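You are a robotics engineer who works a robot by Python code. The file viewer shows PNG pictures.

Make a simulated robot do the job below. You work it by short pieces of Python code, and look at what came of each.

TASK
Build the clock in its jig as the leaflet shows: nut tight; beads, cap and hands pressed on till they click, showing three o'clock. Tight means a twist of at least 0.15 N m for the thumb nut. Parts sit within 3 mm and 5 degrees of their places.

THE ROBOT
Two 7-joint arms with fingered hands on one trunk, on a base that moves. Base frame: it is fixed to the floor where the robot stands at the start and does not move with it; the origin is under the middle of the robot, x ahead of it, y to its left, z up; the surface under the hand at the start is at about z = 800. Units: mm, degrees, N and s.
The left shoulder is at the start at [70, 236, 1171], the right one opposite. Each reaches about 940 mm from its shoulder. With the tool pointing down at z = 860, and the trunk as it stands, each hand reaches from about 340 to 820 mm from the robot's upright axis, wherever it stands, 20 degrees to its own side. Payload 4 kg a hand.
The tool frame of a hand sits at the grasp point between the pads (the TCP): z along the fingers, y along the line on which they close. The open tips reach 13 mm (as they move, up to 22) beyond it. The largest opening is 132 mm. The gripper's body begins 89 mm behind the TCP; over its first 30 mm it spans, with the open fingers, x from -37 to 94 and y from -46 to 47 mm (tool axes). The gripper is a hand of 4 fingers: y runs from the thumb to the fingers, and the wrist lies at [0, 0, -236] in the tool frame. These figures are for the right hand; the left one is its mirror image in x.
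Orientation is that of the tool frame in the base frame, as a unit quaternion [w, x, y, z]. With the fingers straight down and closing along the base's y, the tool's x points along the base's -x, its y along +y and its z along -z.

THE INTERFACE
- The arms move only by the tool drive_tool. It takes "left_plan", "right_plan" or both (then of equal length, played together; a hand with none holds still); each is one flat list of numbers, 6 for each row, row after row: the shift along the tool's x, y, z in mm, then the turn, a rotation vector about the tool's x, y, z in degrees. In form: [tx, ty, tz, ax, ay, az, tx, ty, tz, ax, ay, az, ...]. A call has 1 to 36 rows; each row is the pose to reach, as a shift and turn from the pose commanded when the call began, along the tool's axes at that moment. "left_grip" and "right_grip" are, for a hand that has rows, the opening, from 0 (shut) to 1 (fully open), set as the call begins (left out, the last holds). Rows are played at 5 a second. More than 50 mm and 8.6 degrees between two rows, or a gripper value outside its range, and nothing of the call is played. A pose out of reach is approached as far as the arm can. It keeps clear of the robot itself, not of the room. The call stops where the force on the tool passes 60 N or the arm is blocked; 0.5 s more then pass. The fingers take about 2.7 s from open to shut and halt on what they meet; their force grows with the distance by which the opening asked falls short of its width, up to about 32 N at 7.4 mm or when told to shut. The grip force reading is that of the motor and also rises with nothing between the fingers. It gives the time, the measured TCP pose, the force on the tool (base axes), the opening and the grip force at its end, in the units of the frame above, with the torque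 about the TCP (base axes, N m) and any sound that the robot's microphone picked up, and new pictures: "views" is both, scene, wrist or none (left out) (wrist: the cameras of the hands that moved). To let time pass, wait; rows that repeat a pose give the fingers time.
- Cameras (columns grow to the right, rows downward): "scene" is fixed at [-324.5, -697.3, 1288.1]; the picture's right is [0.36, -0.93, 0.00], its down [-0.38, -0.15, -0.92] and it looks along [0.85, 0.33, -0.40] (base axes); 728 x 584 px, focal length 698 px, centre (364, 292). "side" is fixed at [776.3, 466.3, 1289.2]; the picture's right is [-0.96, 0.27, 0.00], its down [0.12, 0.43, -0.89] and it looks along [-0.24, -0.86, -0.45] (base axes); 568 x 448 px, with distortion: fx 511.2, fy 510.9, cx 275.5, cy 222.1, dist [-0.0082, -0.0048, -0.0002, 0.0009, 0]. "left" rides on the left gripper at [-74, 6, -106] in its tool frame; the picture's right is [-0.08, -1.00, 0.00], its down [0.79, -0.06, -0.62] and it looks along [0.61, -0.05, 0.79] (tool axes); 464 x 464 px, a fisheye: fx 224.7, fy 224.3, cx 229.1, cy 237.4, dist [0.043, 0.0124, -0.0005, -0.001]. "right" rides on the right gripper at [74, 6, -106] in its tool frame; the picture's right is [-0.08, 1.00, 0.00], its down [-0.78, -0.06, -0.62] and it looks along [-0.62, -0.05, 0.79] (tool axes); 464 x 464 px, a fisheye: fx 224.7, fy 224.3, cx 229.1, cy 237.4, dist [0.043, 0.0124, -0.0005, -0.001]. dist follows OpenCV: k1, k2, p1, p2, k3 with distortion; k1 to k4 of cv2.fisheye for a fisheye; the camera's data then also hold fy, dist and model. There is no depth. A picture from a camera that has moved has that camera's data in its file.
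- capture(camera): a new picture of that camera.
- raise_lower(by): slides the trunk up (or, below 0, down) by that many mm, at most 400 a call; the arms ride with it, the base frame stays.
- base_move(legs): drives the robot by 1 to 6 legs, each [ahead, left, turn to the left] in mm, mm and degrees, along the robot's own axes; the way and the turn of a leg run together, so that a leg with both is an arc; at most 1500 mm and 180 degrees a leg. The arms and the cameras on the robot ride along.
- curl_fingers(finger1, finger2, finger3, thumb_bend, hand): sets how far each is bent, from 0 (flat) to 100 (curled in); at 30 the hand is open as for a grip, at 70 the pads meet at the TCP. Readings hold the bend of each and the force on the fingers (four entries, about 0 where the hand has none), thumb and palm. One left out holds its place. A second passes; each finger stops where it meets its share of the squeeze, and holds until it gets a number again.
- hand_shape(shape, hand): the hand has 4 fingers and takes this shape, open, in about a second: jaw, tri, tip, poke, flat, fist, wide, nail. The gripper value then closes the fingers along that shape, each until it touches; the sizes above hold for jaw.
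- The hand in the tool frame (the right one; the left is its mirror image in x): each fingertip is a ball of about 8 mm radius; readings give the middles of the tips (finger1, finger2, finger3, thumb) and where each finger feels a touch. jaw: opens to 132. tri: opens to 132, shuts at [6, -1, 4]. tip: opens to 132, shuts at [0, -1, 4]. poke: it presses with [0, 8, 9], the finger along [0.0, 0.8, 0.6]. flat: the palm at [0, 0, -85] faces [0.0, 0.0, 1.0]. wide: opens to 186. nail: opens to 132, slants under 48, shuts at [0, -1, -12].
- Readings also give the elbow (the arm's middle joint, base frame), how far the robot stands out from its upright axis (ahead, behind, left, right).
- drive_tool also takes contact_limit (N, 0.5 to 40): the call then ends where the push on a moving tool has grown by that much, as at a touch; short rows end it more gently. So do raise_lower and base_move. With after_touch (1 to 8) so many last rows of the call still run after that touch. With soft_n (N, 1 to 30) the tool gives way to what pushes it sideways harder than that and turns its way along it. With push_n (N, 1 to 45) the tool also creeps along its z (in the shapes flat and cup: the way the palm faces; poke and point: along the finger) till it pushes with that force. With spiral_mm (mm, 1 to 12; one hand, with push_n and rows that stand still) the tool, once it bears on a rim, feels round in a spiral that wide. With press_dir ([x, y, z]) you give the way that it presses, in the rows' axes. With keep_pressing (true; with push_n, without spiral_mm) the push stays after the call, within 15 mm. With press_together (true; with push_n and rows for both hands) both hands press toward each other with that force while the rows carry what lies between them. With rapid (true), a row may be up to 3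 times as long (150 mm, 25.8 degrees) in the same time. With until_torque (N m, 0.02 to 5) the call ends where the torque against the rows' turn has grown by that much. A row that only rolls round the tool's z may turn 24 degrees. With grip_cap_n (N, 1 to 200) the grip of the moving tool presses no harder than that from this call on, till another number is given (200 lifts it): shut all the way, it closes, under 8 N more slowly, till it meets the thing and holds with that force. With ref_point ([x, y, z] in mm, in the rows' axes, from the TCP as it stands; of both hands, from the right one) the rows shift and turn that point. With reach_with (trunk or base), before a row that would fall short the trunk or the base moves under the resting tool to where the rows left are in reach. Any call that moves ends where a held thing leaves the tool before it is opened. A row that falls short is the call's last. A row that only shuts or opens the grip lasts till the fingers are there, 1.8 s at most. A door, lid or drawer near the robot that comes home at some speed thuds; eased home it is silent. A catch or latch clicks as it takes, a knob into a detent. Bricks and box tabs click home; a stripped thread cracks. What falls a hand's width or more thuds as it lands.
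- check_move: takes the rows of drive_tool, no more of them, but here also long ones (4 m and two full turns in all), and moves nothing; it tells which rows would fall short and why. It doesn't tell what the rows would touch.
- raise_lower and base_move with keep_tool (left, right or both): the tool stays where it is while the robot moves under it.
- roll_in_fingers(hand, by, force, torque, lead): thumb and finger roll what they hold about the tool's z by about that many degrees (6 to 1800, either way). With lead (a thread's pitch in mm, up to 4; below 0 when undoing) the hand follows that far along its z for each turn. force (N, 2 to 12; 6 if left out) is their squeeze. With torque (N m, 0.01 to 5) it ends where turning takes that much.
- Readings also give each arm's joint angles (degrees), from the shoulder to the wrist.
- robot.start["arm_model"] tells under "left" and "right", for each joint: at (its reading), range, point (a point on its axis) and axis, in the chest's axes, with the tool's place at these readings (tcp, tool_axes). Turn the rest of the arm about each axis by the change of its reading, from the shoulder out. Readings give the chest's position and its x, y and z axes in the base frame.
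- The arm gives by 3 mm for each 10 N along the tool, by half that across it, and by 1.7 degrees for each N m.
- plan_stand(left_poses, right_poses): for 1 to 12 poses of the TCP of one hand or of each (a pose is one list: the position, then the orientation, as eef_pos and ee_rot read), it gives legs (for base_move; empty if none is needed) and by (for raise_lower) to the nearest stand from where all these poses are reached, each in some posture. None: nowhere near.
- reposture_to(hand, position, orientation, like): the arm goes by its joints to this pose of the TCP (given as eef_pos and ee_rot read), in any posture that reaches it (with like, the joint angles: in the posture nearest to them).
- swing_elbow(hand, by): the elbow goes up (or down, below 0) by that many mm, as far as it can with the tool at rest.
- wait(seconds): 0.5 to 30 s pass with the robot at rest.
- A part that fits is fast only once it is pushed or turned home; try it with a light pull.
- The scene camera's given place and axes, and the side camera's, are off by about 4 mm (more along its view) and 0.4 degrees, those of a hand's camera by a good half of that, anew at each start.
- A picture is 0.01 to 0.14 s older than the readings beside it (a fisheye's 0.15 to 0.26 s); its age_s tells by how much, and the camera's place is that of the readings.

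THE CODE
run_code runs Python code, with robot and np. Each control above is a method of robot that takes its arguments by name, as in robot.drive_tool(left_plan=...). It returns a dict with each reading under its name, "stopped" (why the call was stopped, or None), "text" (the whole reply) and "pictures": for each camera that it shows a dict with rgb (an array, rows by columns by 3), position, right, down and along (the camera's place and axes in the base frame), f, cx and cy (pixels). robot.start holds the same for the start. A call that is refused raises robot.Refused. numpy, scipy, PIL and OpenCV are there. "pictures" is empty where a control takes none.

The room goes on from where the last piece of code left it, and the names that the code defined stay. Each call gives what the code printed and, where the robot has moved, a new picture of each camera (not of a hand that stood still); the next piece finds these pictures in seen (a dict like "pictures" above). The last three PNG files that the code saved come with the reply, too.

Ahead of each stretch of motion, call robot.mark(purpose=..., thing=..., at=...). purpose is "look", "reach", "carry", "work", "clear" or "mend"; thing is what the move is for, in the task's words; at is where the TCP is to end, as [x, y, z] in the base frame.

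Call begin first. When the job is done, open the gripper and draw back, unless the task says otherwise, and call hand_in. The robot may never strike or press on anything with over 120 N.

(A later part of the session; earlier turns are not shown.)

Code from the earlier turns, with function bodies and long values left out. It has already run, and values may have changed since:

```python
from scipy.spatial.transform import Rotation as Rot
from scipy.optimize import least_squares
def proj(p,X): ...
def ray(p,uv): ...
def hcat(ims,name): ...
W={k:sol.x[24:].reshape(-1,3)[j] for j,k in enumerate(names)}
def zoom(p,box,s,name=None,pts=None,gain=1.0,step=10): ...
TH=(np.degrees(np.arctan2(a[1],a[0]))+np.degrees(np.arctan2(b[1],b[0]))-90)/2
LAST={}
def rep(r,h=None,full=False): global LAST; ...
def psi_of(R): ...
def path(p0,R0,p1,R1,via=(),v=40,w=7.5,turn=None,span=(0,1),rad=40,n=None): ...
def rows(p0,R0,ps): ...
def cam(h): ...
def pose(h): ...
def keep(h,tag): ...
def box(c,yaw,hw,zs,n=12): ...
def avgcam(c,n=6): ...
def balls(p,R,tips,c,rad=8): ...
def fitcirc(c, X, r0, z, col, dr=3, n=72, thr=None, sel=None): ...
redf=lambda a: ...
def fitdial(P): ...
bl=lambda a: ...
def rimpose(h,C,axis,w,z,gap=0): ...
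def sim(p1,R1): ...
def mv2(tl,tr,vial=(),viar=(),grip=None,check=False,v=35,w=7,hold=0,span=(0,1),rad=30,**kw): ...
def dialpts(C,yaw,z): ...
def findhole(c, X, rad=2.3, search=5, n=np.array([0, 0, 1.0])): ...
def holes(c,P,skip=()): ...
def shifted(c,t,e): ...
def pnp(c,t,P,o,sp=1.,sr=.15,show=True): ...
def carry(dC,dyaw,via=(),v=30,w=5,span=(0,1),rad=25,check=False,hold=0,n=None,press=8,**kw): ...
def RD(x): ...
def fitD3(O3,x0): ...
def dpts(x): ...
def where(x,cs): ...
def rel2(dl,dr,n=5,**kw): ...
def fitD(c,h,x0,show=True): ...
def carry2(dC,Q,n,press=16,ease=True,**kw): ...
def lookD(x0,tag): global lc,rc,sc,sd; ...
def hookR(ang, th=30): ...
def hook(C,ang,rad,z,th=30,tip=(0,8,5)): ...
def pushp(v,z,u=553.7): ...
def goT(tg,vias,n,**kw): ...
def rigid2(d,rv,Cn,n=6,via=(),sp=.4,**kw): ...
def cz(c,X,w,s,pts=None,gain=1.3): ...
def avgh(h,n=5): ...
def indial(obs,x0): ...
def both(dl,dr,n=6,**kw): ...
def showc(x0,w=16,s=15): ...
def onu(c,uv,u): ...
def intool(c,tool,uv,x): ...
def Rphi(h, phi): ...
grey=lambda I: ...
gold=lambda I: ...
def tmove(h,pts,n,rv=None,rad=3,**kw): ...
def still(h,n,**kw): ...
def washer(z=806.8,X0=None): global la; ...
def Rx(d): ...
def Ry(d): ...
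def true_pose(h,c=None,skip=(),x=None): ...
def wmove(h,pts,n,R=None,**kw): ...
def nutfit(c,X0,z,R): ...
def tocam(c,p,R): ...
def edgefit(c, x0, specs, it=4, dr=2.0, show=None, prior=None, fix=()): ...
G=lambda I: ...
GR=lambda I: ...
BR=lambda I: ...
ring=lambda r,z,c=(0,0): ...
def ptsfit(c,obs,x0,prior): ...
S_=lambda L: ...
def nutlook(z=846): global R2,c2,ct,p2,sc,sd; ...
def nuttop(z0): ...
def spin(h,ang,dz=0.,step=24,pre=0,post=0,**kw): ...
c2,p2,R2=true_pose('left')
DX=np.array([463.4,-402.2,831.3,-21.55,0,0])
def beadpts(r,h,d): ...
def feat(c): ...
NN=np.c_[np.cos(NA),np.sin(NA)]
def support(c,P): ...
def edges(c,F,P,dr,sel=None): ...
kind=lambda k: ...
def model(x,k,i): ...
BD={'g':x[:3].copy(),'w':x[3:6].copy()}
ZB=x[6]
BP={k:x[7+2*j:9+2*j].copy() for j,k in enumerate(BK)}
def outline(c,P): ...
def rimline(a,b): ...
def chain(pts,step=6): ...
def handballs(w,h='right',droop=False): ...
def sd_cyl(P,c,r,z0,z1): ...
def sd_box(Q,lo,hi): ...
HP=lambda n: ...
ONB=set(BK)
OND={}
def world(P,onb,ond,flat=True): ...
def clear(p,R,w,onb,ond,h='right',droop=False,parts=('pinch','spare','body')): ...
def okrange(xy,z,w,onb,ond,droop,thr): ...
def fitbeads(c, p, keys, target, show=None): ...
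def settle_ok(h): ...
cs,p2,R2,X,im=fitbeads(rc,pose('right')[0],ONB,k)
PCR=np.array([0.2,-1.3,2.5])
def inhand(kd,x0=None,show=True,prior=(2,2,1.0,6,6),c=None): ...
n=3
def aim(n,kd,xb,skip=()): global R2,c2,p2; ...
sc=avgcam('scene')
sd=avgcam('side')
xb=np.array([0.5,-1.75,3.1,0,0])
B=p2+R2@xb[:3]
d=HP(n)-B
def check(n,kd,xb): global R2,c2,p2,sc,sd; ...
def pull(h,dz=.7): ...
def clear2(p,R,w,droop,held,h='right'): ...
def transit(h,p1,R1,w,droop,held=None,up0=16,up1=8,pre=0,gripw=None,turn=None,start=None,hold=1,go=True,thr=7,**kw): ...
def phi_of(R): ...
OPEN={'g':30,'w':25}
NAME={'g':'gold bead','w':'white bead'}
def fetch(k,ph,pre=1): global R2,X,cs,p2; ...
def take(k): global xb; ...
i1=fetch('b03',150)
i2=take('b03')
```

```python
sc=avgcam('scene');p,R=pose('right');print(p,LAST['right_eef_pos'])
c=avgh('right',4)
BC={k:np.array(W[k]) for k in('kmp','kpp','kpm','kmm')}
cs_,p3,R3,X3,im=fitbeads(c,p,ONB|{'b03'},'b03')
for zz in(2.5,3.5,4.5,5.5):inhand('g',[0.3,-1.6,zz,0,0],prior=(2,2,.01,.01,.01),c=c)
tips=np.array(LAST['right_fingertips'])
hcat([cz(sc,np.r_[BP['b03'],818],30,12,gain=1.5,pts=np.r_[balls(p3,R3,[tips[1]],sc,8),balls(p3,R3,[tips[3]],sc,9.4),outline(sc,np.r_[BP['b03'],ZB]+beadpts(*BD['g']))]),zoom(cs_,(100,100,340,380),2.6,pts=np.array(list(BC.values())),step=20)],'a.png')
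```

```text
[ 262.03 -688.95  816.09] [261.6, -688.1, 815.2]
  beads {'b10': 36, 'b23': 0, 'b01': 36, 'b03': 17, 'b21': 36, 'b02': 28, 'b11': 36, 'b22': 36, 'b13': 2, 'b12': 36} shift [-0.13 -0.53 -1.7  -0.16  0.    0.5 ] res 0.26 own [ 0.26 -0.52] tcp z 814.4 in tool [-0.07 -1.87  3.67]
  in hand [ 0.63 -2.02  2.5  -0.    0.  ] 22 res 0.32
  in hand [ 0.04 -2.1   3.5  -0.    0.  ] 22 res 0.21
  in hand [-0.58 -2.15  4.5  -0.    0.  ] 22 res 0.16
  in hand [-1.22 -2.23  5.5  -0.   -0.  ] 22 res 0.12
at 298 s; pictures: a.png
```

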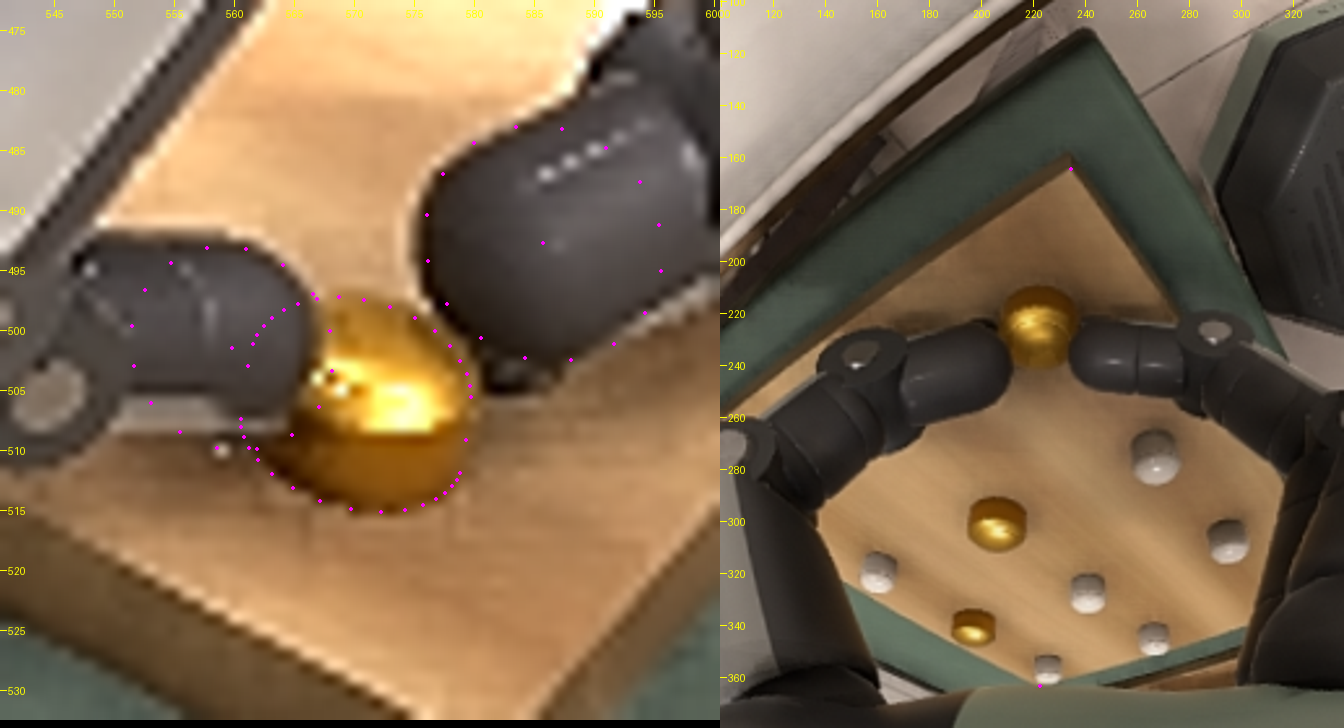

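```python
def inhand2(kd,x0,c,dr=1.6):
    # small shift of the bead in the hand, searched close to where it was
    p,R=pose('right');ct=tocam(c,p,R);F=feat(ct);tips=np.array(LAST['right_fingertips']);x=np.array(x0[:3],float);B=beadpts(*BD[kd])*[1,1,-1]
    def free(pt):
        d=ray(ct,pt)
        for T,r_,s in((tips[1],8.8,1),(tips[3],10.2,-1)):
            for o in([0,0,0],[0,s*6,-2],[0,s*12,-4]):
                v=T+o-ct['position']
                if np.linalg.norm(v-(v@d)*d)<r_:return False
        return True
    o=edges(ct,F,x+B,dr+.5,sel=lambda n,pt:free(pt+1.5*n) and abs(n[1])>.3);ok=~np.isnan(o)
    s=least_squares(lambda d:np.r_[(support(ct,x+np.r_[d[:2],0]+B)[0]-d[2]-o)[ok]/.3,d[:2]/1.,(d[2]-.2)/.5],np.zeros(3),loss='cauchy')
    print('  shift in hand',s.x,int((ok&(NN[:,1]<0)).sum()),int((ok&(NN[:,1]>0)).sum()));return s.x
def carry(n,kd,ph):
    global c2,p2,R2,xb,dd
    Rb=Rphi('r',ph);tg=np.r_[HP(n)[:2],843.5]-Rb@xb[:3]
    robot.mark(purpose='carry',thing=NAME[kd],at=(tg-[0,0,12]).round(1).tolist())
    held=np.array([[*xb[:2],xb[2]-4,BD[kd][0]],[*xb[:2],xb[2]+3,3]])
    transit('right',tg,Rb,18 if kd=='g' else 13,True,held=held,up0=14,up1=6,thr=5.5,hold=2)
    c=avgh('right',3);p,R=pose('right');P=dpts(DX);sk=['dc','dr','h%d'%n]+['h%d'%m for m in OND]
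    o=holes(c,P,skip=sk);c2,e=pnp(c,p,P,o,sp=1.2);p2=p+e[:3];R2=Rot.from_rotvec(np.radians(e[3:])).as_matrix()@R
    s=inhand2(kd,xb,c)
    B=p2+R2@xb[:3];dd=HP(n)-B;print('  base at',B,'to hole',dd,'readings z',p[2],LAST['right_eef_pos'][2],p2[2],LAST.get('right_touch'))
    return cz(c2,B-R2[:,2]*4,32,11,pts=np.r_[outline(c2,B+(beadpts(*BD[kd])*[1,1,-1])@R2.T),ring(2.3,831.3,HP(n))],gain=1.6)
xb=np.array([-0.45,-2.14,4.3,0,0])
i1=carry(6,'g',150);sc=avgcam('scene')
hcat([i1,cz(sc,p2-[0,0,5],28,12,gain=1.4,pts=np.r_[outline(sc,p2+R2@xb[:3]+beadpts(*BD['g'])),ring(2.3,831.3,HP(6))])],'a.png')
```

```text
transit z 860 clearance (17.994342843348818, 'dial') rows 15 turn 0
t 301.8 stopped None ["right joints allow a turn about the tool's z of: [140.0, -220.0]"]
  right [ 374.3 -366.2  847.7] psi 218.9 z [-0.003, 0.001, -1.0] F [0.1, 0.7, 0.1] M [-0.01, -0.03, 0.01] w 9.0 gf 10.3 ff [0.1, 8.6, 0.0, 0.0, 8.7, 0.0]
   q [81.0, 19.0, -116.3, 123.5, -69.7, -23.1, 36.3]
  pnp [-0.73  0.04  1.41  0.07  0.06 -0.35] {'h12': 0.1, 'h1': 0.1, 'h2': 0.1, 'h4': 0.1, 'h5': 0.0, 'h7': 0.3, 'h8': 0.0, 'h9': 0.1, 'h10': 0.1}
  shift in hand [0.23 0.4  0.09] 15 7
  base at [ 375.34 -366.75  843.42] to hole [  2.49  -1.65 -12.12] readings z 846.3114902185313 847.7 847.7232107001531 [None, [-0.2, 5.7, -2.1], None, [0.8, -12.2, -3.1]]
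at 302 s; pictures: scene, right, side, a.png
```

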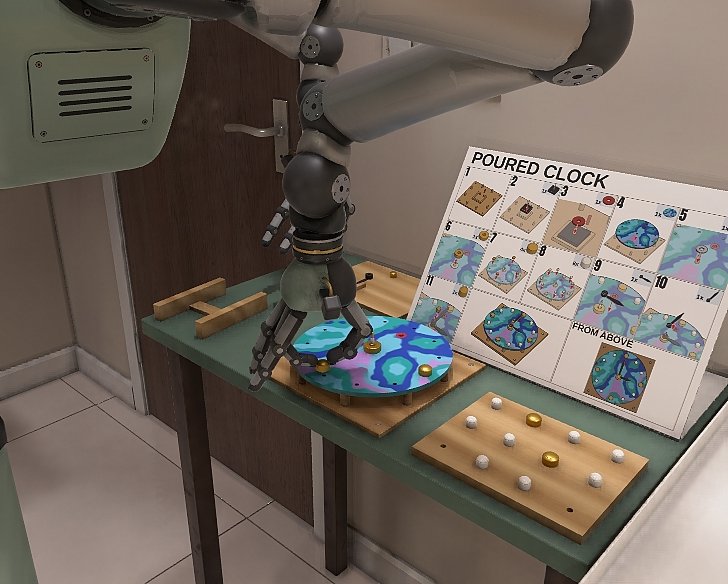

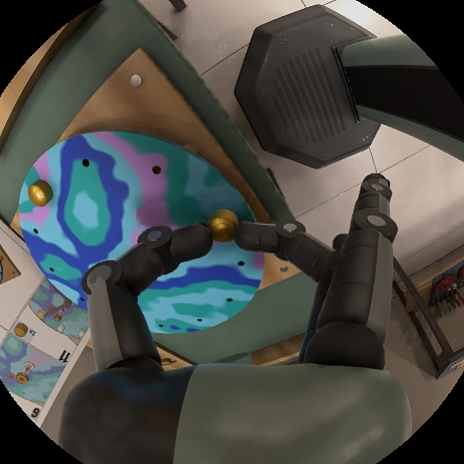

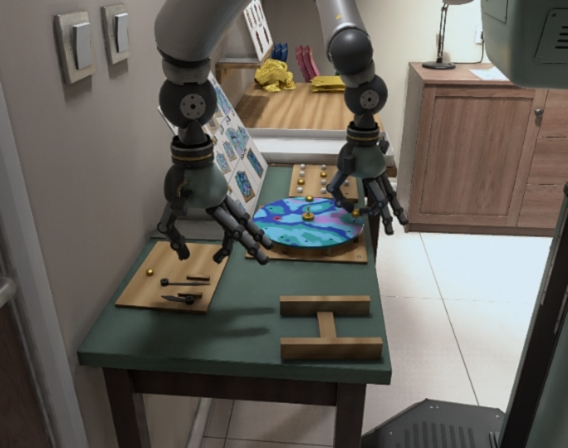

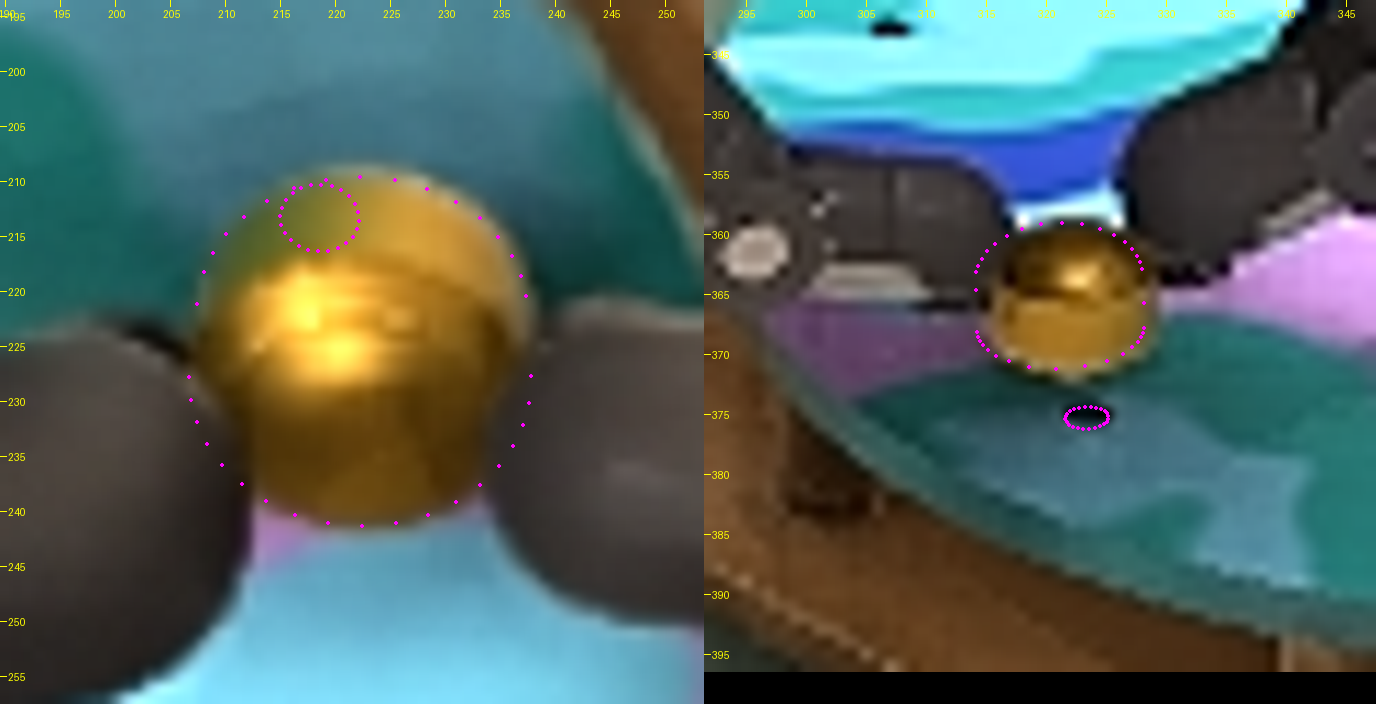

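```python
def reaim(n,kd):
    global c2,p2,R2,dd,sc,sd
    c=avgh('right',3);p,R=pose('right');P=dpts(DX);sk=['dc','dr','h%d'%n]+['h%d'%m for m in OND]
    o=holes(c,P,skip=sk);c2,e=pnp(c,p,P,o,sp=1.2);p2=p+e[:3];R2=Rot.from_rotvec(np.radians(e[3:])).as_matrix()@R
    s=inhand2(kd,xb,c)
    B=p2+R2@xb[:3];dd=HP(n)-B;print('  base at',B,'to hole',dd,'readings',p,LAST['right_eef_pos'],p2,LAST.get('right_touch'))
    sc=avgcam('scene');sd=avgcam('side');S=B+beadpts(*BD[kd]);H=ring(2.3,831.3,HP(n))
    return [cz(c2,B-R2[:,2]*4,26,10,pts=np.r_[outline(c2,S),H],gain=1.6),cz(sc,B,16,16,gain=1.4,pts=np.r_[outline(sc,S),H]),cz(sd,B,13,20,gain=1.6,pts=np.r_[outline(sd,S),H])]
rep(robot.wait(seconds=0.5),'right')
hcat(reaim(6,'g'),'a.png')
```

```text
t 302.3 stopped None []
  right [ 374.2 -366.2  847.6] psi 218.9 z [-0.003, 0.001, -1.0] F [0.2, -0.7, 0.6] M [-0.01, -0.01, -0.04] w 9.0 gf 10.2 ff [0.0, 8.6, 0.0, 0.0, 8.6, 0.0]
  pnp [-0.33 -1.07  0.46  0.02  0.04 -0.31] {'h12': 0.1, 'h1': 0.0, 'h2': 0.2, 'h4': 0.1, 'h5': 0.1, 'h7': 0.3, 'h8': 0.1, 'h9': 0.1, 'h10': 0.1}
  shift in hand [0.21 0.4  0.09] 15 7
  base at [ 375.74 -367.83  842.47] to hole [  2.09  -0.57 -11.17] readings [ 374.4  -365.37  846.32] [374.2, -366.2, 847.6] [ 374.07 -366.44  846.78] [None, [0.5, 6.4, -2.4], None, [1.6, -12.0, -3.1]]
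at 302 s; pictures: scene, side, a.png
```

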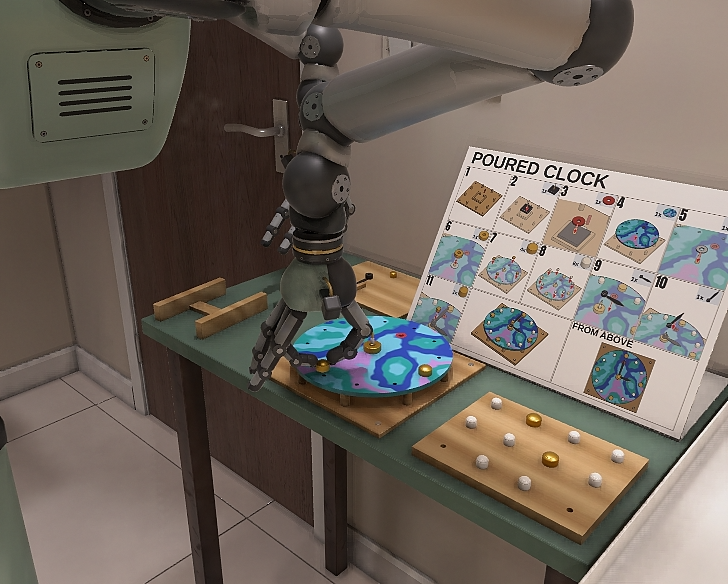

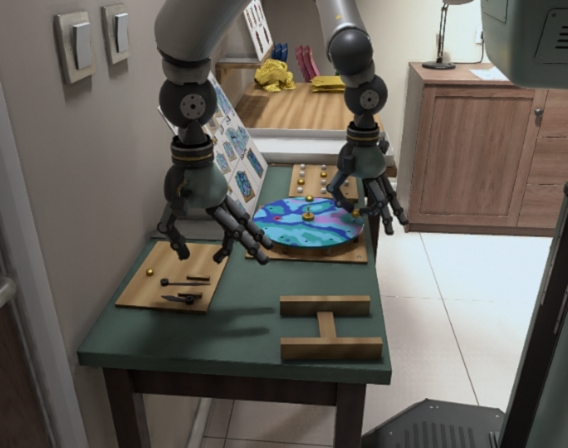

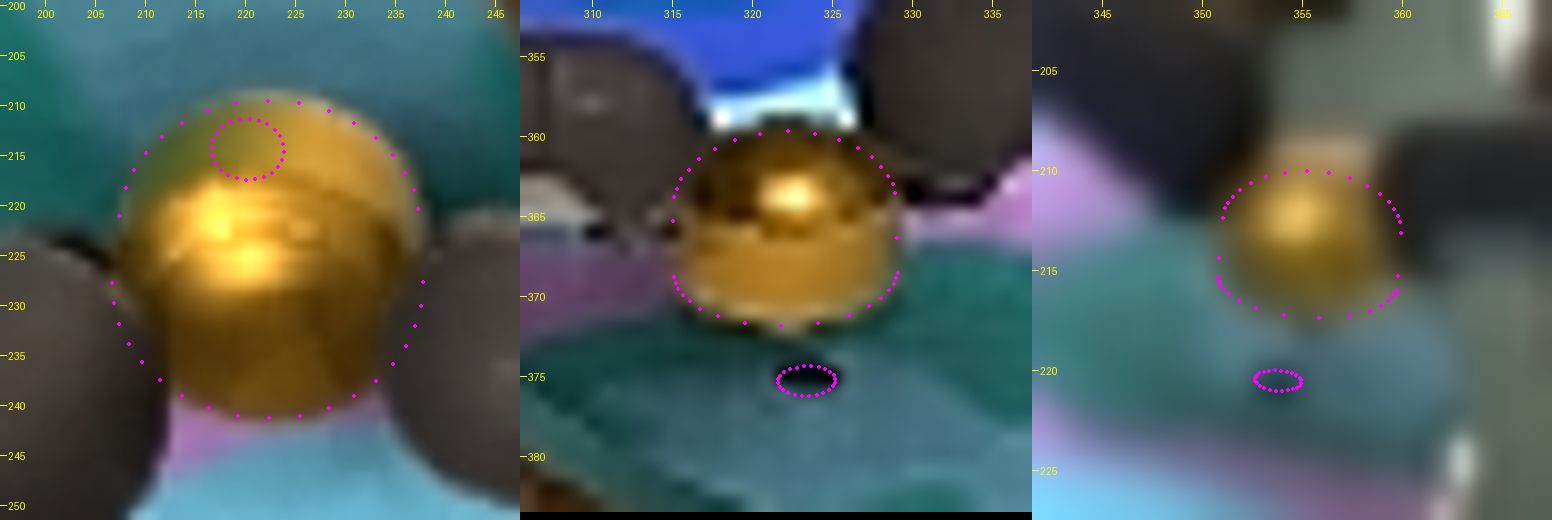

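```python
def press(n,kd,d):
    robot.mark(purpose='work',thing=NAME[kd],at=(p2+d).round(1).tolist())
    assert np.hypot(*d[:2])<5 and -15<d[2]<-8,d
    r=wmove('right',[d*[1,1,0]+[0,0,-2],d+[0,0,-2]],9,R=R2,rad=1,contact_limit=3.5)
    snap='heard' in r['text'];print('  SNAP' if snap else '  no snap',[l for l in r['text'].split('\n') if 'heard' in l])
    if snap:
        r=pull('right',.8);f=r['right_mean force'][2]
        if f<-.6 and 'heard' not in r['text']:OND[n]=kd
    check(n,kd,xb)
    return n in OND
print(press(6,'g',dd+np.array([.2,-.1,0])))
```

```text
t 304.7 stopped stopped in row 9 (right hand): the force on the tool changed by as much as was asked; the commanded pose now lies on the row's line, as far along as the tool got ["right joints allow a turn about the tool's z of: [140.0, -210.0]", 'heard: snap', "stopped in row 9 (right hand): the force on the tool changed by as much as was asked; the commanded pose now lies on the row's line, as far along as the tool got"]
  right [ 376.7 -366.8  837.4] psi 218.9 z [-0.003, 0.001, -1.0] F [-0.4, -0.7, -0.5] M [-0.03, -0.01, 0.01] w 9.1 gf 10.1 ff [0.1, 8.3, 0.0, 0.0, 8.8, 0.1]
   tips [[23.5, 86.5, -0.1], [0.5, 12.2, -9.7], [-22.7, 79.1, 2.7], [-0.5, -17.6, -12.3]] [None, [0.5, 6.5, -2.8], None, [1.3, -10.8, -2.7]]
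  SNAP ['heard: snap']
t 305.5 stopped None ["right joints allow a turn about the tool's z of: [140.0, -210.0]"]
  right [ 376.6 -365.7  837.5] psi 218.9 z [-0.003, 0.001, -1.0] F [-0.3, 0.1, -1.3] M [0.0, 0.0, -0.01] w 9.0 gf 9.9 ff [0.0, 8.3, 0.0, 0.0, 8.0, 0.0]
   mean force [-0.16, 0.22, -1.19] [None, [0.7, 5.6, -2.3], None, [1.0, -11.3, -2.0]]
  pnp [-0.08 -0.56 -0.95 -0.05 -0.1  -0.17] {'h12': 0.1, 'h1': 0.1, 'h2': 0.1, 'h4': 0.1, 'h5': 0.2, 'h7': 0.4, 'h8': 0.1, 'h9': 0.0, 'h10': 0.1}
  base (if unmoved in hand) at [ 378.03 -368.28  831.64] to hole [-0.2  -0.13 -0.34]
True
at 306 s; pictures: scene, right, side, a.png
```

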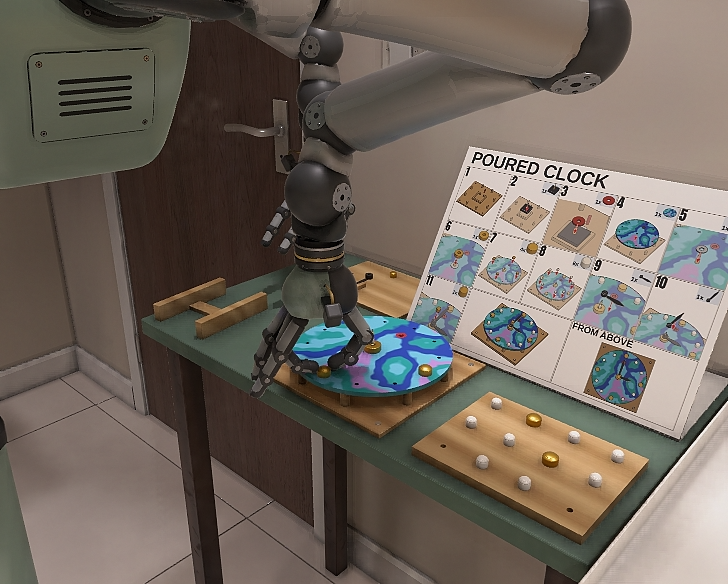

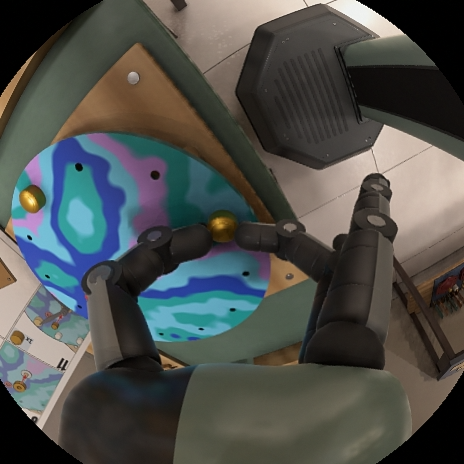

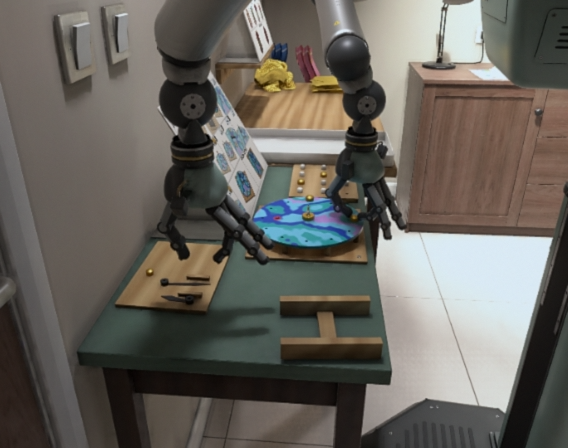

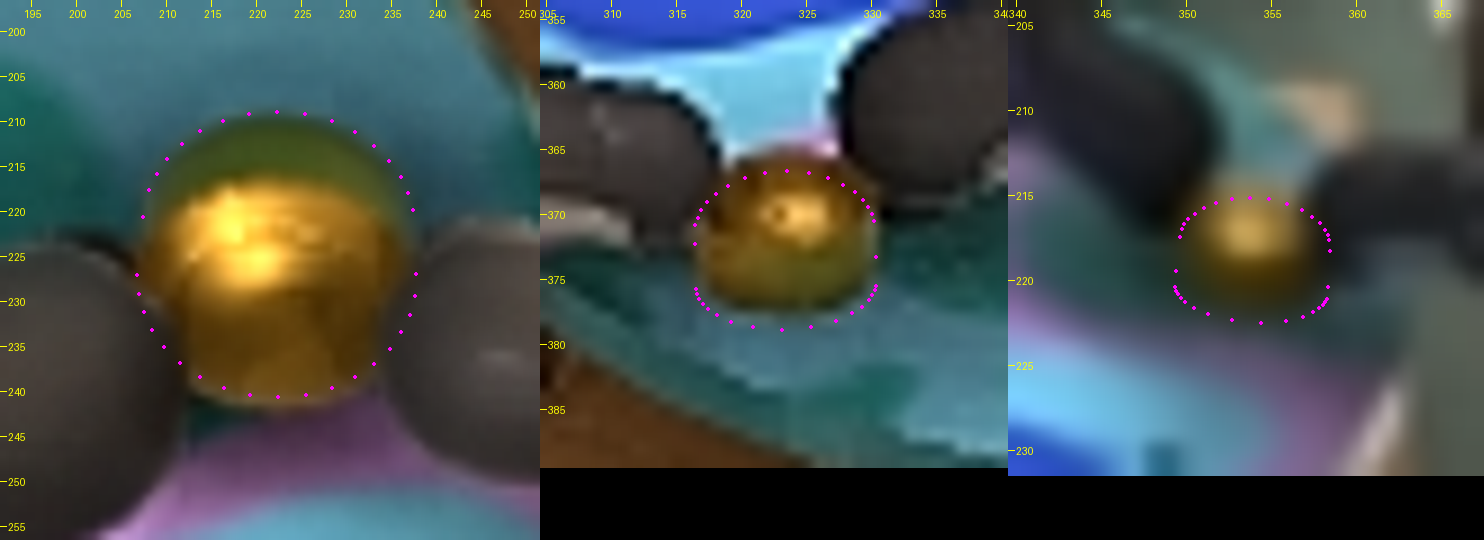

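```python
sc=avgcam('scene',10);sd=avgcam('side',10)
def seat(n,kd,c,show=True):
    # place of the hole from the other holes in this picture, then the bead's height along the hole's axis
    F=feat(c);x=np.zeros(2);Bp=beadpts(*BD[kd]);rt=np.array(c['right'])*[1,1,0]
    M=lambda x:HP(n)+[0,0,x[0]]+x[1]*rt+Bp
    for dr in(2.5,1.8):
        o=edges(c,F,M(x),dr);ok=~np.isnan(o)
        s=least_squares(lambda y:np.r_[(support(c,M(y))[0]-y[2]-o)[ok]/.25,y[:2]/3,y[2]/.4],np.r_[x,0],loss='cauchy');x=s.x[:2]
    print('  bead',n,'up %.2f side %.2f'%tuple(x),'n',ok.sum());return cz(c,HP(n)+[0,0,5],12,14,pts=outline(c,HP(n)+Bp),gain=1.2)
o=holes(sc,dpts(DX),skip=('dc','dr','h3','h6'));print({k:(v-proj(sc,dpts(DX)[k])[0]).round(2).tolist() for k,v in o.items()})
hcat([seat(3,'g',sc),seat(6,'g',sc),seat(3,'g',sd),seat(6,'g',sd)],'a.png')
```

```text
{'h12': [-0.47, -0.19], 'h1': [-0.45, -0.29], 'h2': [-0.27, -0.58], 'h4': [0.41, -0.87], 'h5': [0.17, -0.99], 'h8': [-0.44, -0.59], 'h9': [-0.76, -0.4], 'h11': [-0.86, -0.18]}
  bead 3 up 2.04 side 0.19 n 36
  bead 6 up 1.42 side 0.25 n 36
  bead 3 up 2.72 side -0.67 n 36
  bead 6 up 2.55 side -0.87 n 36
at 306 s; pictures: a.png
```

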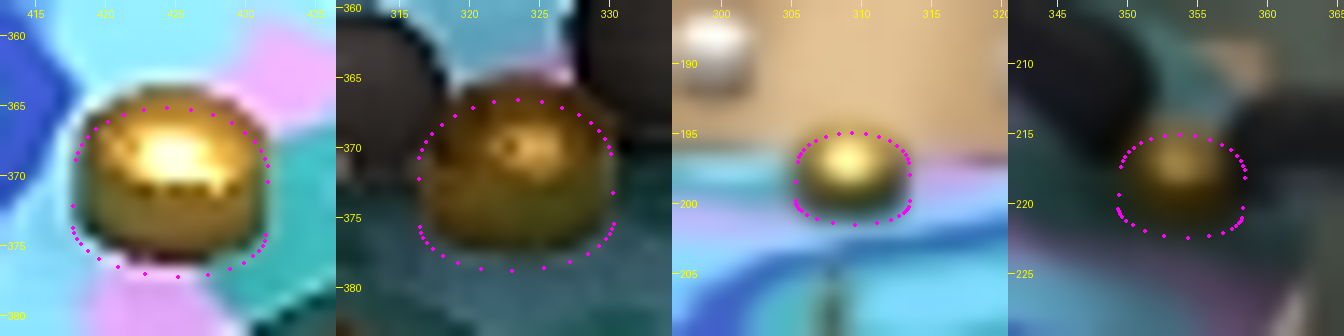

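```python
def plan_transit(h,start,p1,R1,w,droop,held=None,up0=16,up1=8,pre=0,turn=None,thr=7):
    p0,R0=start
    if turn is None:turn=phi_of(R1)-phi_of(R0)
    for zt in np.arange(max(p0[2]+up0+4,p1[2]+up1+6),930,5):
        via=[np.r_[p0[:2],zt],np.r_[p1[:2],zt]];L=(zt-p0[2])+np.linalg.norm(p1[:2]-p0[:2])+(zt-p1[2])
        span=(up0/L,1-.6*up1/L);rad=float(min(zt-p0[2]-up0*.6,zt-p1[2]-up1*.3,35))
        ps=path(p0,R0,p1,R1,via,8,3,turn,span,rad)
        cl=[clear2(p,R,w,droop,held,h) for p,R in ps if np.linalg.norm(p[:2]-p0[:2])>4 and np.linalg.norm(p[:2]-p1[:2])>4]
        if min(cl)[0]>=thr:break
    else:raise Exception('no clear path %s'%(min(cl),))
    ps=[(p0,R0)]*pre+path(p0,R0,p1,R1,via,36,8.2,turn,span,rad)
    print('  transit z %.0f clearance %.1f %s rows %d turn %.0f'%(zt,*min(cl),len(ps),turn))
    a={h+'_plan':rows(p0,R0,ps)};t=robot.check_move(**a)['text'];assert t.startswith('every row'),t
    return a
def short(r,h):
    global LAST
    LAST=r;print('  t',r['t'],'stop',r['stopped'],[l for l in r['text'].split('\n') if 'heard' in l],np.array(r[h+'_eef_pos']),'F',r[h+'_ft_force'],'M',r[h+'_moment'],'w',r[h+'_grip_width'],r[h+'_finger forces'],'q',r[h+'_joint angles']);return r
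def fetch(k,ph,pre=1):
    global cs,p2,R2,X
    kd=kind(k);Rb=Rphi('r',ph);tg=np.r_[BP[k],828.]-Rb@(PCR*[1,1,0])
    a=plan_transit('right',pose('right'),tg,Rb,OPEN[kd],False,pre=pre,up1=6,thr=5.5)
    robot.mark(purpose='reach',thing=NAME[kd],at=np.r_[tg[:2],813.2].round(1).tolist())
    r=short(robot.drive_tool(**a,right_grip=OPEN[kd]/132),'right');assert not r['stopped']
    short(robot.wait(seconds=0.5),'right');p=pose('right')[0]
    cs,p2,R2,X,im=fitbeads(avgh('right',3),p,ONB,k)
    zz=np.mean([p2[2],p2[2],p[2],LAST['right_eef_pos'][2]]);d=X+[0,0,5]-cs['position'];dz=zz-p2[2]
    p2=p2+d*dz/d[2];print('  z used %.1f'%zz,'bead in tool',R2.T@(X-p2))
    return im
def take_carry(k,n,ph):
    global xb,dd
    kd=kind(k);t=R2.T@(X-p2);d=t-PCR;assert np.hypot(*d[:2])<4.5 and 12<d[2]<19,d
    ONB.discard(k);xb=np.array([0.2,-1.8,3.0,0,0])
    Rb=Rphi('r',ph);tg=np.r_[HP(n)[:2],843.5]-Rb@xb[:3]
    held=np.array([[*xb[:2],xb[2]-4,BD[kd][0]],[*xb[:2],xb[2]+3,3]])
    a=plan_transit('right',(p2+R2@d,R2),tg,Rb,18 if kd=='g' else 13,True,held=held,up0=14,up1=6,thr=5.5)
    ps=path(np.zeros(3),np.eye(3),d,np.eye(3),[d*[1,1,.3]],rad=3,n=4)
    r=short(robot.drive_tool(right_plan=rows(np.zeros(3),np.eye(3),ps),contact_limit=3),'right');assert not r['stopped']
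    r=short(robot.drive_tool(right_plan=[0.]*12,right_grip=0,grip_cap_n=10),'right')
    assert r['right_finger forces'][1]>4 and abs(r['right_grip_width']-(2*BD[kd][0]-8))<3.5,'grip looks wrong'
    robot.mark(purpose='carry',thing=NAME[kd],at=(tg-[0,0,12]).round(1).tolist())
    r=short(robot.drive_tool(**a),'right');assert not r['stopped']
    short(robot.wait(seconds=0.5),'right')
    c=avgh('right',3)
    for dr in(3.5,1.6):
        s=inhand2(kd,xb,c,dr);xb[:2]+=s[:2]
    print('  xb',xb,LAST['right_fingertips'])
    return reaim(n,kd)
i1=fetch('b12',150)
ims=take_carry('b12',9,150);i1.save('b.png');hcat(ims,'a.png')
```

```text
transit z 857 clearance 18.5 h6 rows 13 turn 0
  t 310.1 stop None [] [ 335.  -661.4  828. ] F [-0.4, 0.2, 0.3] M [-0.01, 0.0, 0.0] w 30.0 [0.1, 0.0, 0.0, 0.0, 0.1, 0.1] q [86.9, 62.6, -122.7, 109.9, -56.6, -12.8, -22.3]
  t 310.6 stop None [] [ 334.8 -661.2  828. ] F [0.1, -0.3, 0.4] M [0.0, 0.0, 0.0] w 30.0 [0.0, 0.0, 0.1, 0.0, 0.1, 0.0] q [86.9, 62.6, -122.7, 110.0, -56.6, -12.8, -22.3]
  beads {'b10': 36, 'b23': 36, 'b01': 26, 'b20': 36, 'b21': 36, 'b02': 36, 'b11': 23, 'b22': 0, 'b13': 36, 'b12': 36} shift [ 0.79 -1.3  -1.05 -0.05 -0.02  0.53] res 0.24 own [-0.22 -0.12] tcp z 826.5 in tool [ 1.34  2.41 15.8 ]
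  z used 827.2 bead in tool [ 0.94  2.38 16.43]
  transit z 878 clearance 5.9 shaft rows 15 turn -1
  t 311.8 stop None [] [ 329.3 -657.4  813.2] F [-0.6, 0.3, -0.1] M [0.04, -0.01, 0.01] w 30.0 [0.0, 0.0, 0.0, 0.0, 0.0, 0.0] q [87.3, 61.7, -125.7, 109.8, -54.0, -13.2, -22.0]
  t 313.7 stop None [] [ 330.1 -657.8  813.9] F [-0.3, -0.3, 2.0] M [0.11, 0.0, 0.03] w 10.3 [0.0, 7.0, 1.1, 0.0, 7.1, 0.1] q [87.4, 61.7, -125.7, 109.8, -54.0, -13.2, -22.0]
  t 317.7 stop None [] [ 496.3 -314.3  849. ] F [0.3, -0.8, 0.2] M [0.01, -0.02, 0.03] w 9.2 [0.0, 8.2, 0.0, 0.1, 8.1, 0.0] q [81.6, 4.6, -111.5, 99.1, -69.1, -11.9, 28.3]
  t 318.2 stop None [] [ 496.7 -314.4  849.2] F [-0.4, -0.4, -1.1] M [-0.02, 0.0, -0.01] w 9.2 [0.0, 8.3, 0.1, 0.0, 8.3, 0.0] q [81.6, 4.6, -111.5, 99.1, -69.1, -11.9, 28.2]
  shift in hand [ 0.19 -0.78  0.63] 15 6
  shift in hand [-0.    0.03  0.57] 15 7
  xb [ 0.39 -2.55  3.    0.    0.  ] [[23.6, 78.4, 3.7], [0.8, 11.4, -10.1], [-22.6, 77.8, 4.3], [0.6, -18.2, -12.0]]
  pnp [-0.86 -0.92  0.01  0.02  0.03 -0.27] {'h12': 0.1, 'h7': 0.0, 'h8': 0.1, 'h11': 0.1}
  shift in hand [-0.    0.    0.58] 15 7
  base at [ 498.35 -316.66  844.29] to hole [ -1.16   0.03 -12.99] readings [ 497.94 -313.51  847.29] [496.7, -314.4, 849.2] [ 497.08 -314.43  847.3 ] [None, [0.1, 5.6, -4.4], None, [2.4, -11.9, -2.7]]
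at 318 s; pictures: scene, right, side, b.png, a.png
```

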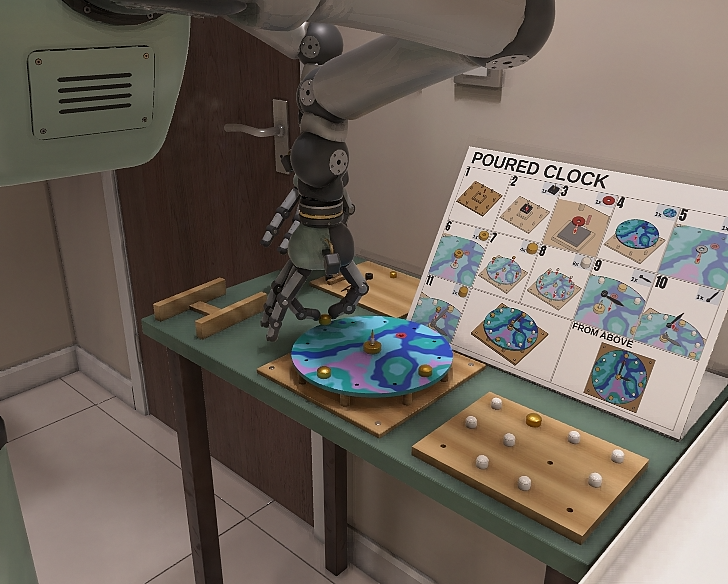

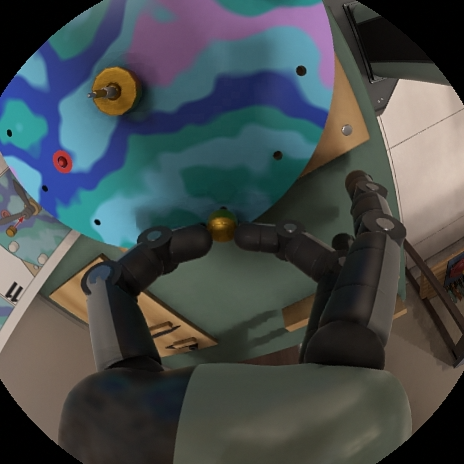

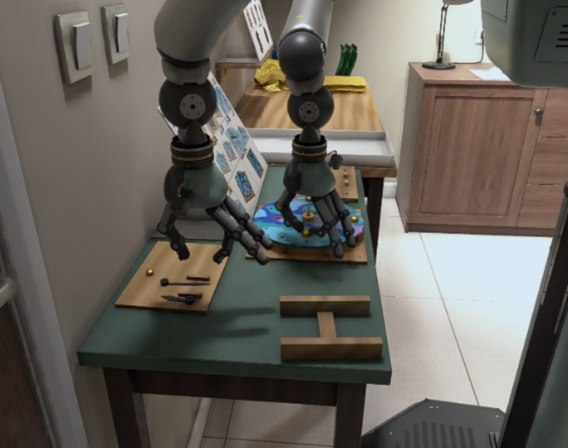

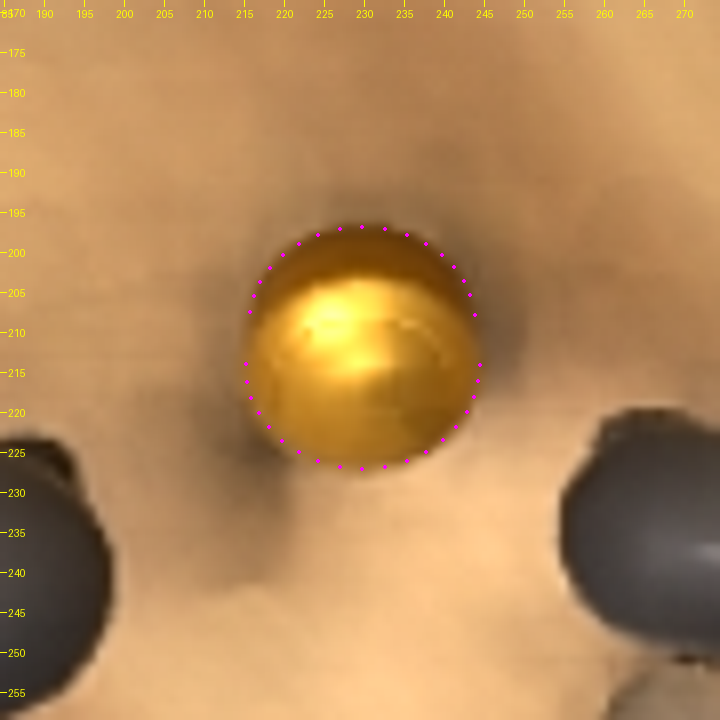

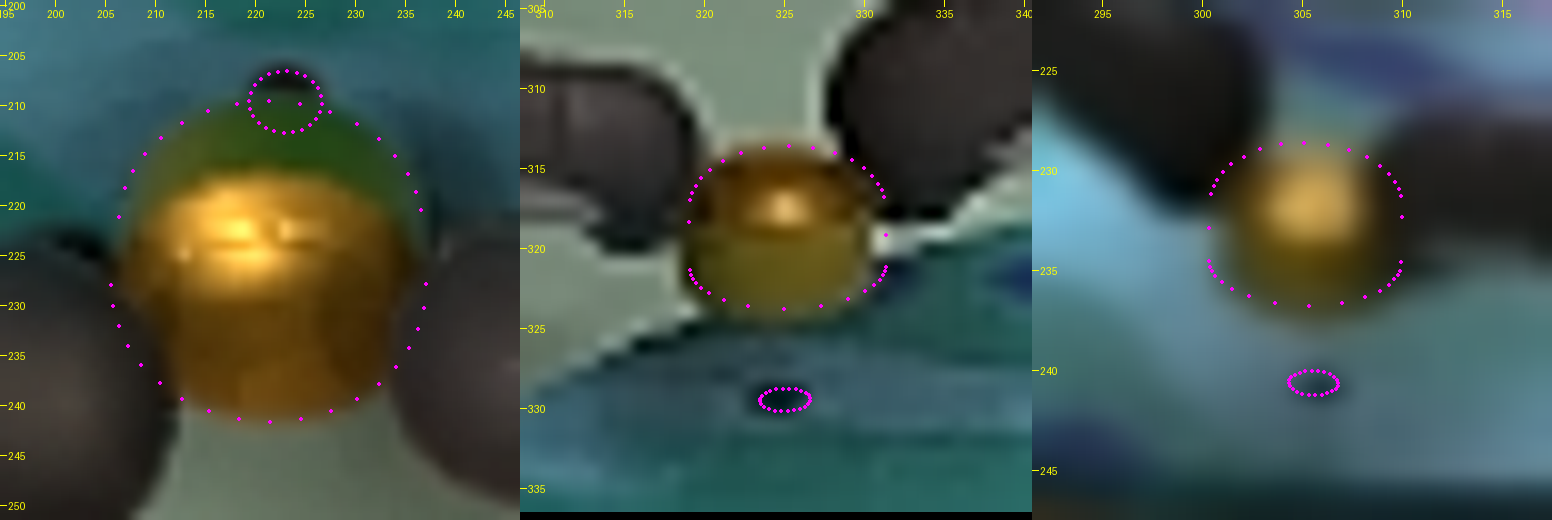

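```python
def slide(xb,z):
    # move the estimate along the camera's ray to depth z
    o=np.array([74,6,-106.]);d=xb[:3]-[0,0,5]-o;x=xb.copy();x[:3]+=d*(z-xb[2])/d[2];return x
xb=slide(xb,4.0);dd=HP(9)-(p2+R2@xb[:3]);print(xb,dd)
print(press(9,'g',dd))
```

```text
[-0.32 -2.64  4.    0.    0.  ] [ -1.77  -0.34 -11.99]
t 320.4 stopped stopped in row 9 (right hand): the force on the tool changed by as much as was asked; the commanded pose now lies on the row's line, as far along as the tool got ["right joints allow a turn about the tool's z of: [150.0, -220.0]", 'heard: snap', "stopped in row 9 (right hand): the force on the tool changed by as much as was asked; the commanded pose now lies on the row's line, as far along as the tool got"]
  right [ 494.6 -313.4  835.1] psi 218.5 z [0.003, 0.003, -1.0] F [1.4, 1.0, -0.1] M [0.0, 0.0, 0.04] w 9.2 gf 10.6 ff [0.0, 9.1, 0.0, 0.0, 8.6, 0.1]
   tips [[23.6, 78.4, 3.7], [0.8, 11.4, -10.1], [-22.6, 77.8, 4.3], [-0.4, -17.4, -12.1]] [None, [-0.3, 5.0, -3.6], None, [1.5, -12.1, -2.9]]
  SNAP ['heard: snap']
t 321.3 stopped None ["right joints allow a turn about the tool's z of: [150.0, -220.0]"]
  right [ 494.1 -313.2  837.7] psi 218.5 z [0.001, 0.004, -1.0] F [2.3, 2.8, 0.1] M [0.02, 0.01, 0.03] w 9.1 gf 9.5 ff [0.0, 9.2, 0.0, 0.1, 8.0, 0.1]
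   mean force [1.51, 2.51, -1.05] [None, [-0.4, 6.5, -4.1], None, [1.6, -11.8, -2.8]]
  pnp [ 0.76 -1.83 -0.11 -0.02  0.02 -0.51] {'h12': 0.2, 'h7': 0.1, 'h8': 0.1, 'h11': 0.1}
  base (if unmoved in hand) at [ 497.8  -316.6   831.53] to hole [-0.6  -0.03 -0.23]
True
at 321 s; pictures: scene, right, side, a.png
```

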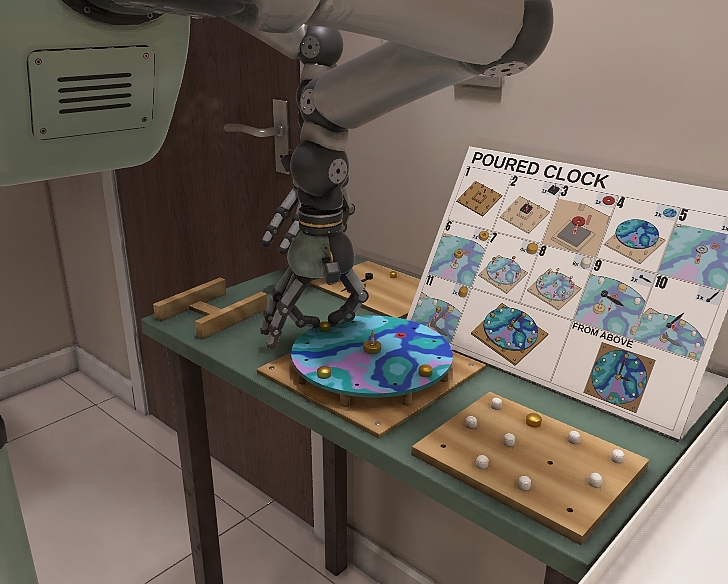

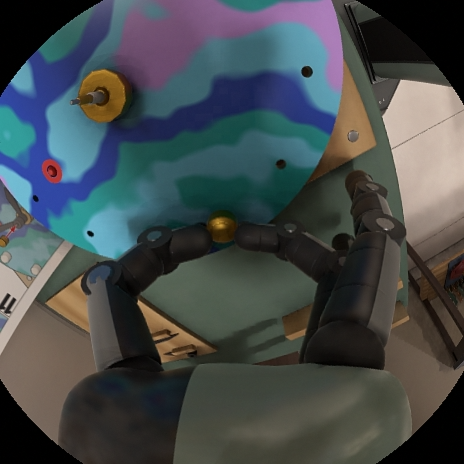

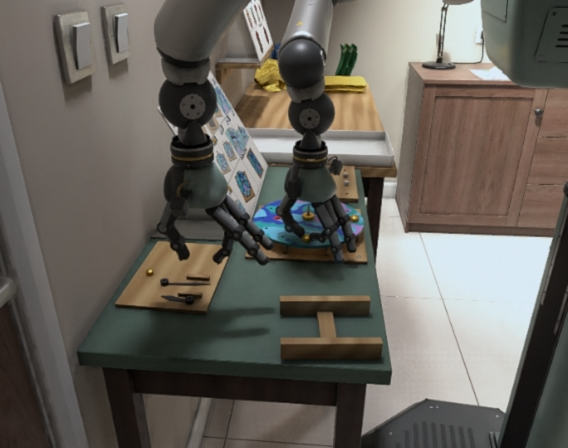

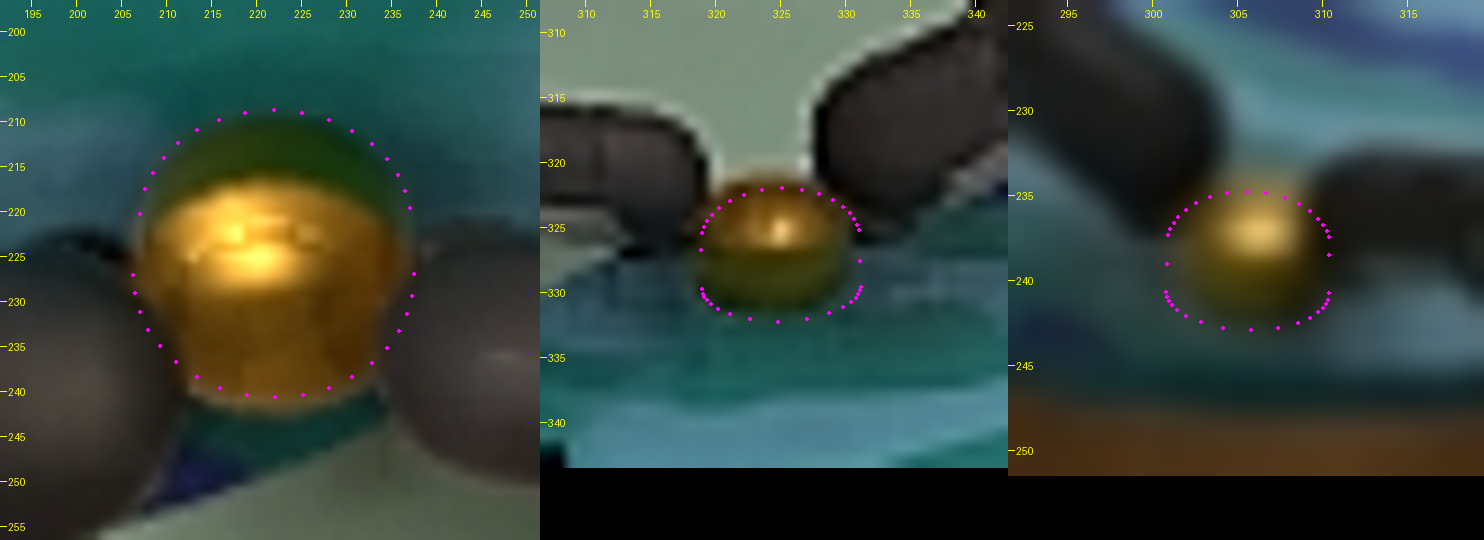

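```python
i1=fetch('b21',56)
ims=take_carry('b21',12,70);i1.save('b.png');hcat(ims,'a.png')
```

```text
transit z 871 clearance 7.7 shaft rows 15 turn -94
  t 326.5 stop None [] [ 406.2 -632.   830.3] F [0.2, -0.8, -0.3] M [0.03, -0.02, -0.02] w 28.7 [0.0, 0.0, 0.1, 0.1, 0.1, 0.0] q [79.8, 51.9, -111.0, 102.2, -62.9, -12.1, 76.3]
  t 327.0 stop None [] [ 406.  -631.8  830.2] F [0.5, 0.1, 0.9] M [0.02, -0.01, -0.02] w 28.7 [0.0, 0.0, 0.1, 0.0, 0.0, 0.0] q [79.8, 51.9, -111.0, 102.2, -62.9, -12.1, 76.3]
  beads {'b10': 36, 'b23': 0, 'b01': 36, 'b20': 35, 'b21': 36, 'b02': 36, 'b11': 34, 'b22': 0, 'b13': 36} shift [ 0.98  0.9  -0.45  0.16 -0.08  0.54] res 0.22 own [-0.12  0.36] tcp z 829.9 in tool [ 2.01 -2.3  19.18]
  z used 830.1 bead in tool [ 1.89 -2.32 19.37]
  transit z 864 clearance 7.0 leaflet rows 11 turn 13
  t 328.2 stop None [] [ 403.8 -630.9  813.3] F [0.6, 0.6, 0.1] M [-0.05, 0.0, 0.02] w 28.7 [0.0, 0.0, 0.0, 0.0, 0.0, 0.0] q [77.9, 51.2, -111.3, 100.6, -61.1, -12.9, 75.3]
  t 329.9 stop None [] [ 403.9 -630.8  813.8] F [0.1, -0.4, 2.5] M [0.02, 0.02, -0.04] w 9.2 [0.0, 7.5, 0.0, 0.0, 7.2, 0.0] q [77.9, 51.2, -111.3, 100.7, -61.1, -12.9, 75.3]
  t 333.2 stop None [] [ 549.8 -437.9  844.9] F [0.1, 0.5, 0.1] M [0.01, -0.02, 0.0] w 7.5 [0.0, 9.5, 0.0, 0.0, 9.4, 0.1] q [80.5, 16.4, -107.1, 88.0, -69.9, -8.9, 86.0]
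  t 333.7 stop None [] [ 550.1 -438.3  845.1] F [-0.2, -0.2, 0.3] M [-0.03, 0.01, 0.0] w 7.5 [0.0, 9.7, 0.1, 0.0, 9.4, 0.0] q [80.5, 16.4, -107.1, 87.9, -69.9, -8.8, 85.9]
  shift in hand [-0.22 -0.5   2.32] 15 6
  shift in hand [0.16 0.38 0.65] 15 6
  xb [ 0.14 -1.92  3.    0.    0.  ] [[23.0, 88.0, -0.8], [0.8, 10.5, -10.0], [-23.0, 78.2, 3.9], [-0.7, -17.9, -12.3]]
  pnp [-2.06 -1.3  -0.39  0.02  0.02 -0.24] {'h1': 0.1, 'h2': 0.1, 'h10': 0.2, 'h11': 0.1}
  shift in hand [0.22 0.11 0.68] 15 6
  base at [ 548.59 -440.39  842.01] to hole [  0.38   4.4  -10.71] readings [ 552.04 -437.75  845.39] [550.1, -438.3, 845.1] [ 549.99 -439.05  845.  ] [None, [1.9, 6.4, -3.4], None, [2.3, -12.3, -3.4]]
at 334 s; pictures: scene, right, side, b.png, a.png
```

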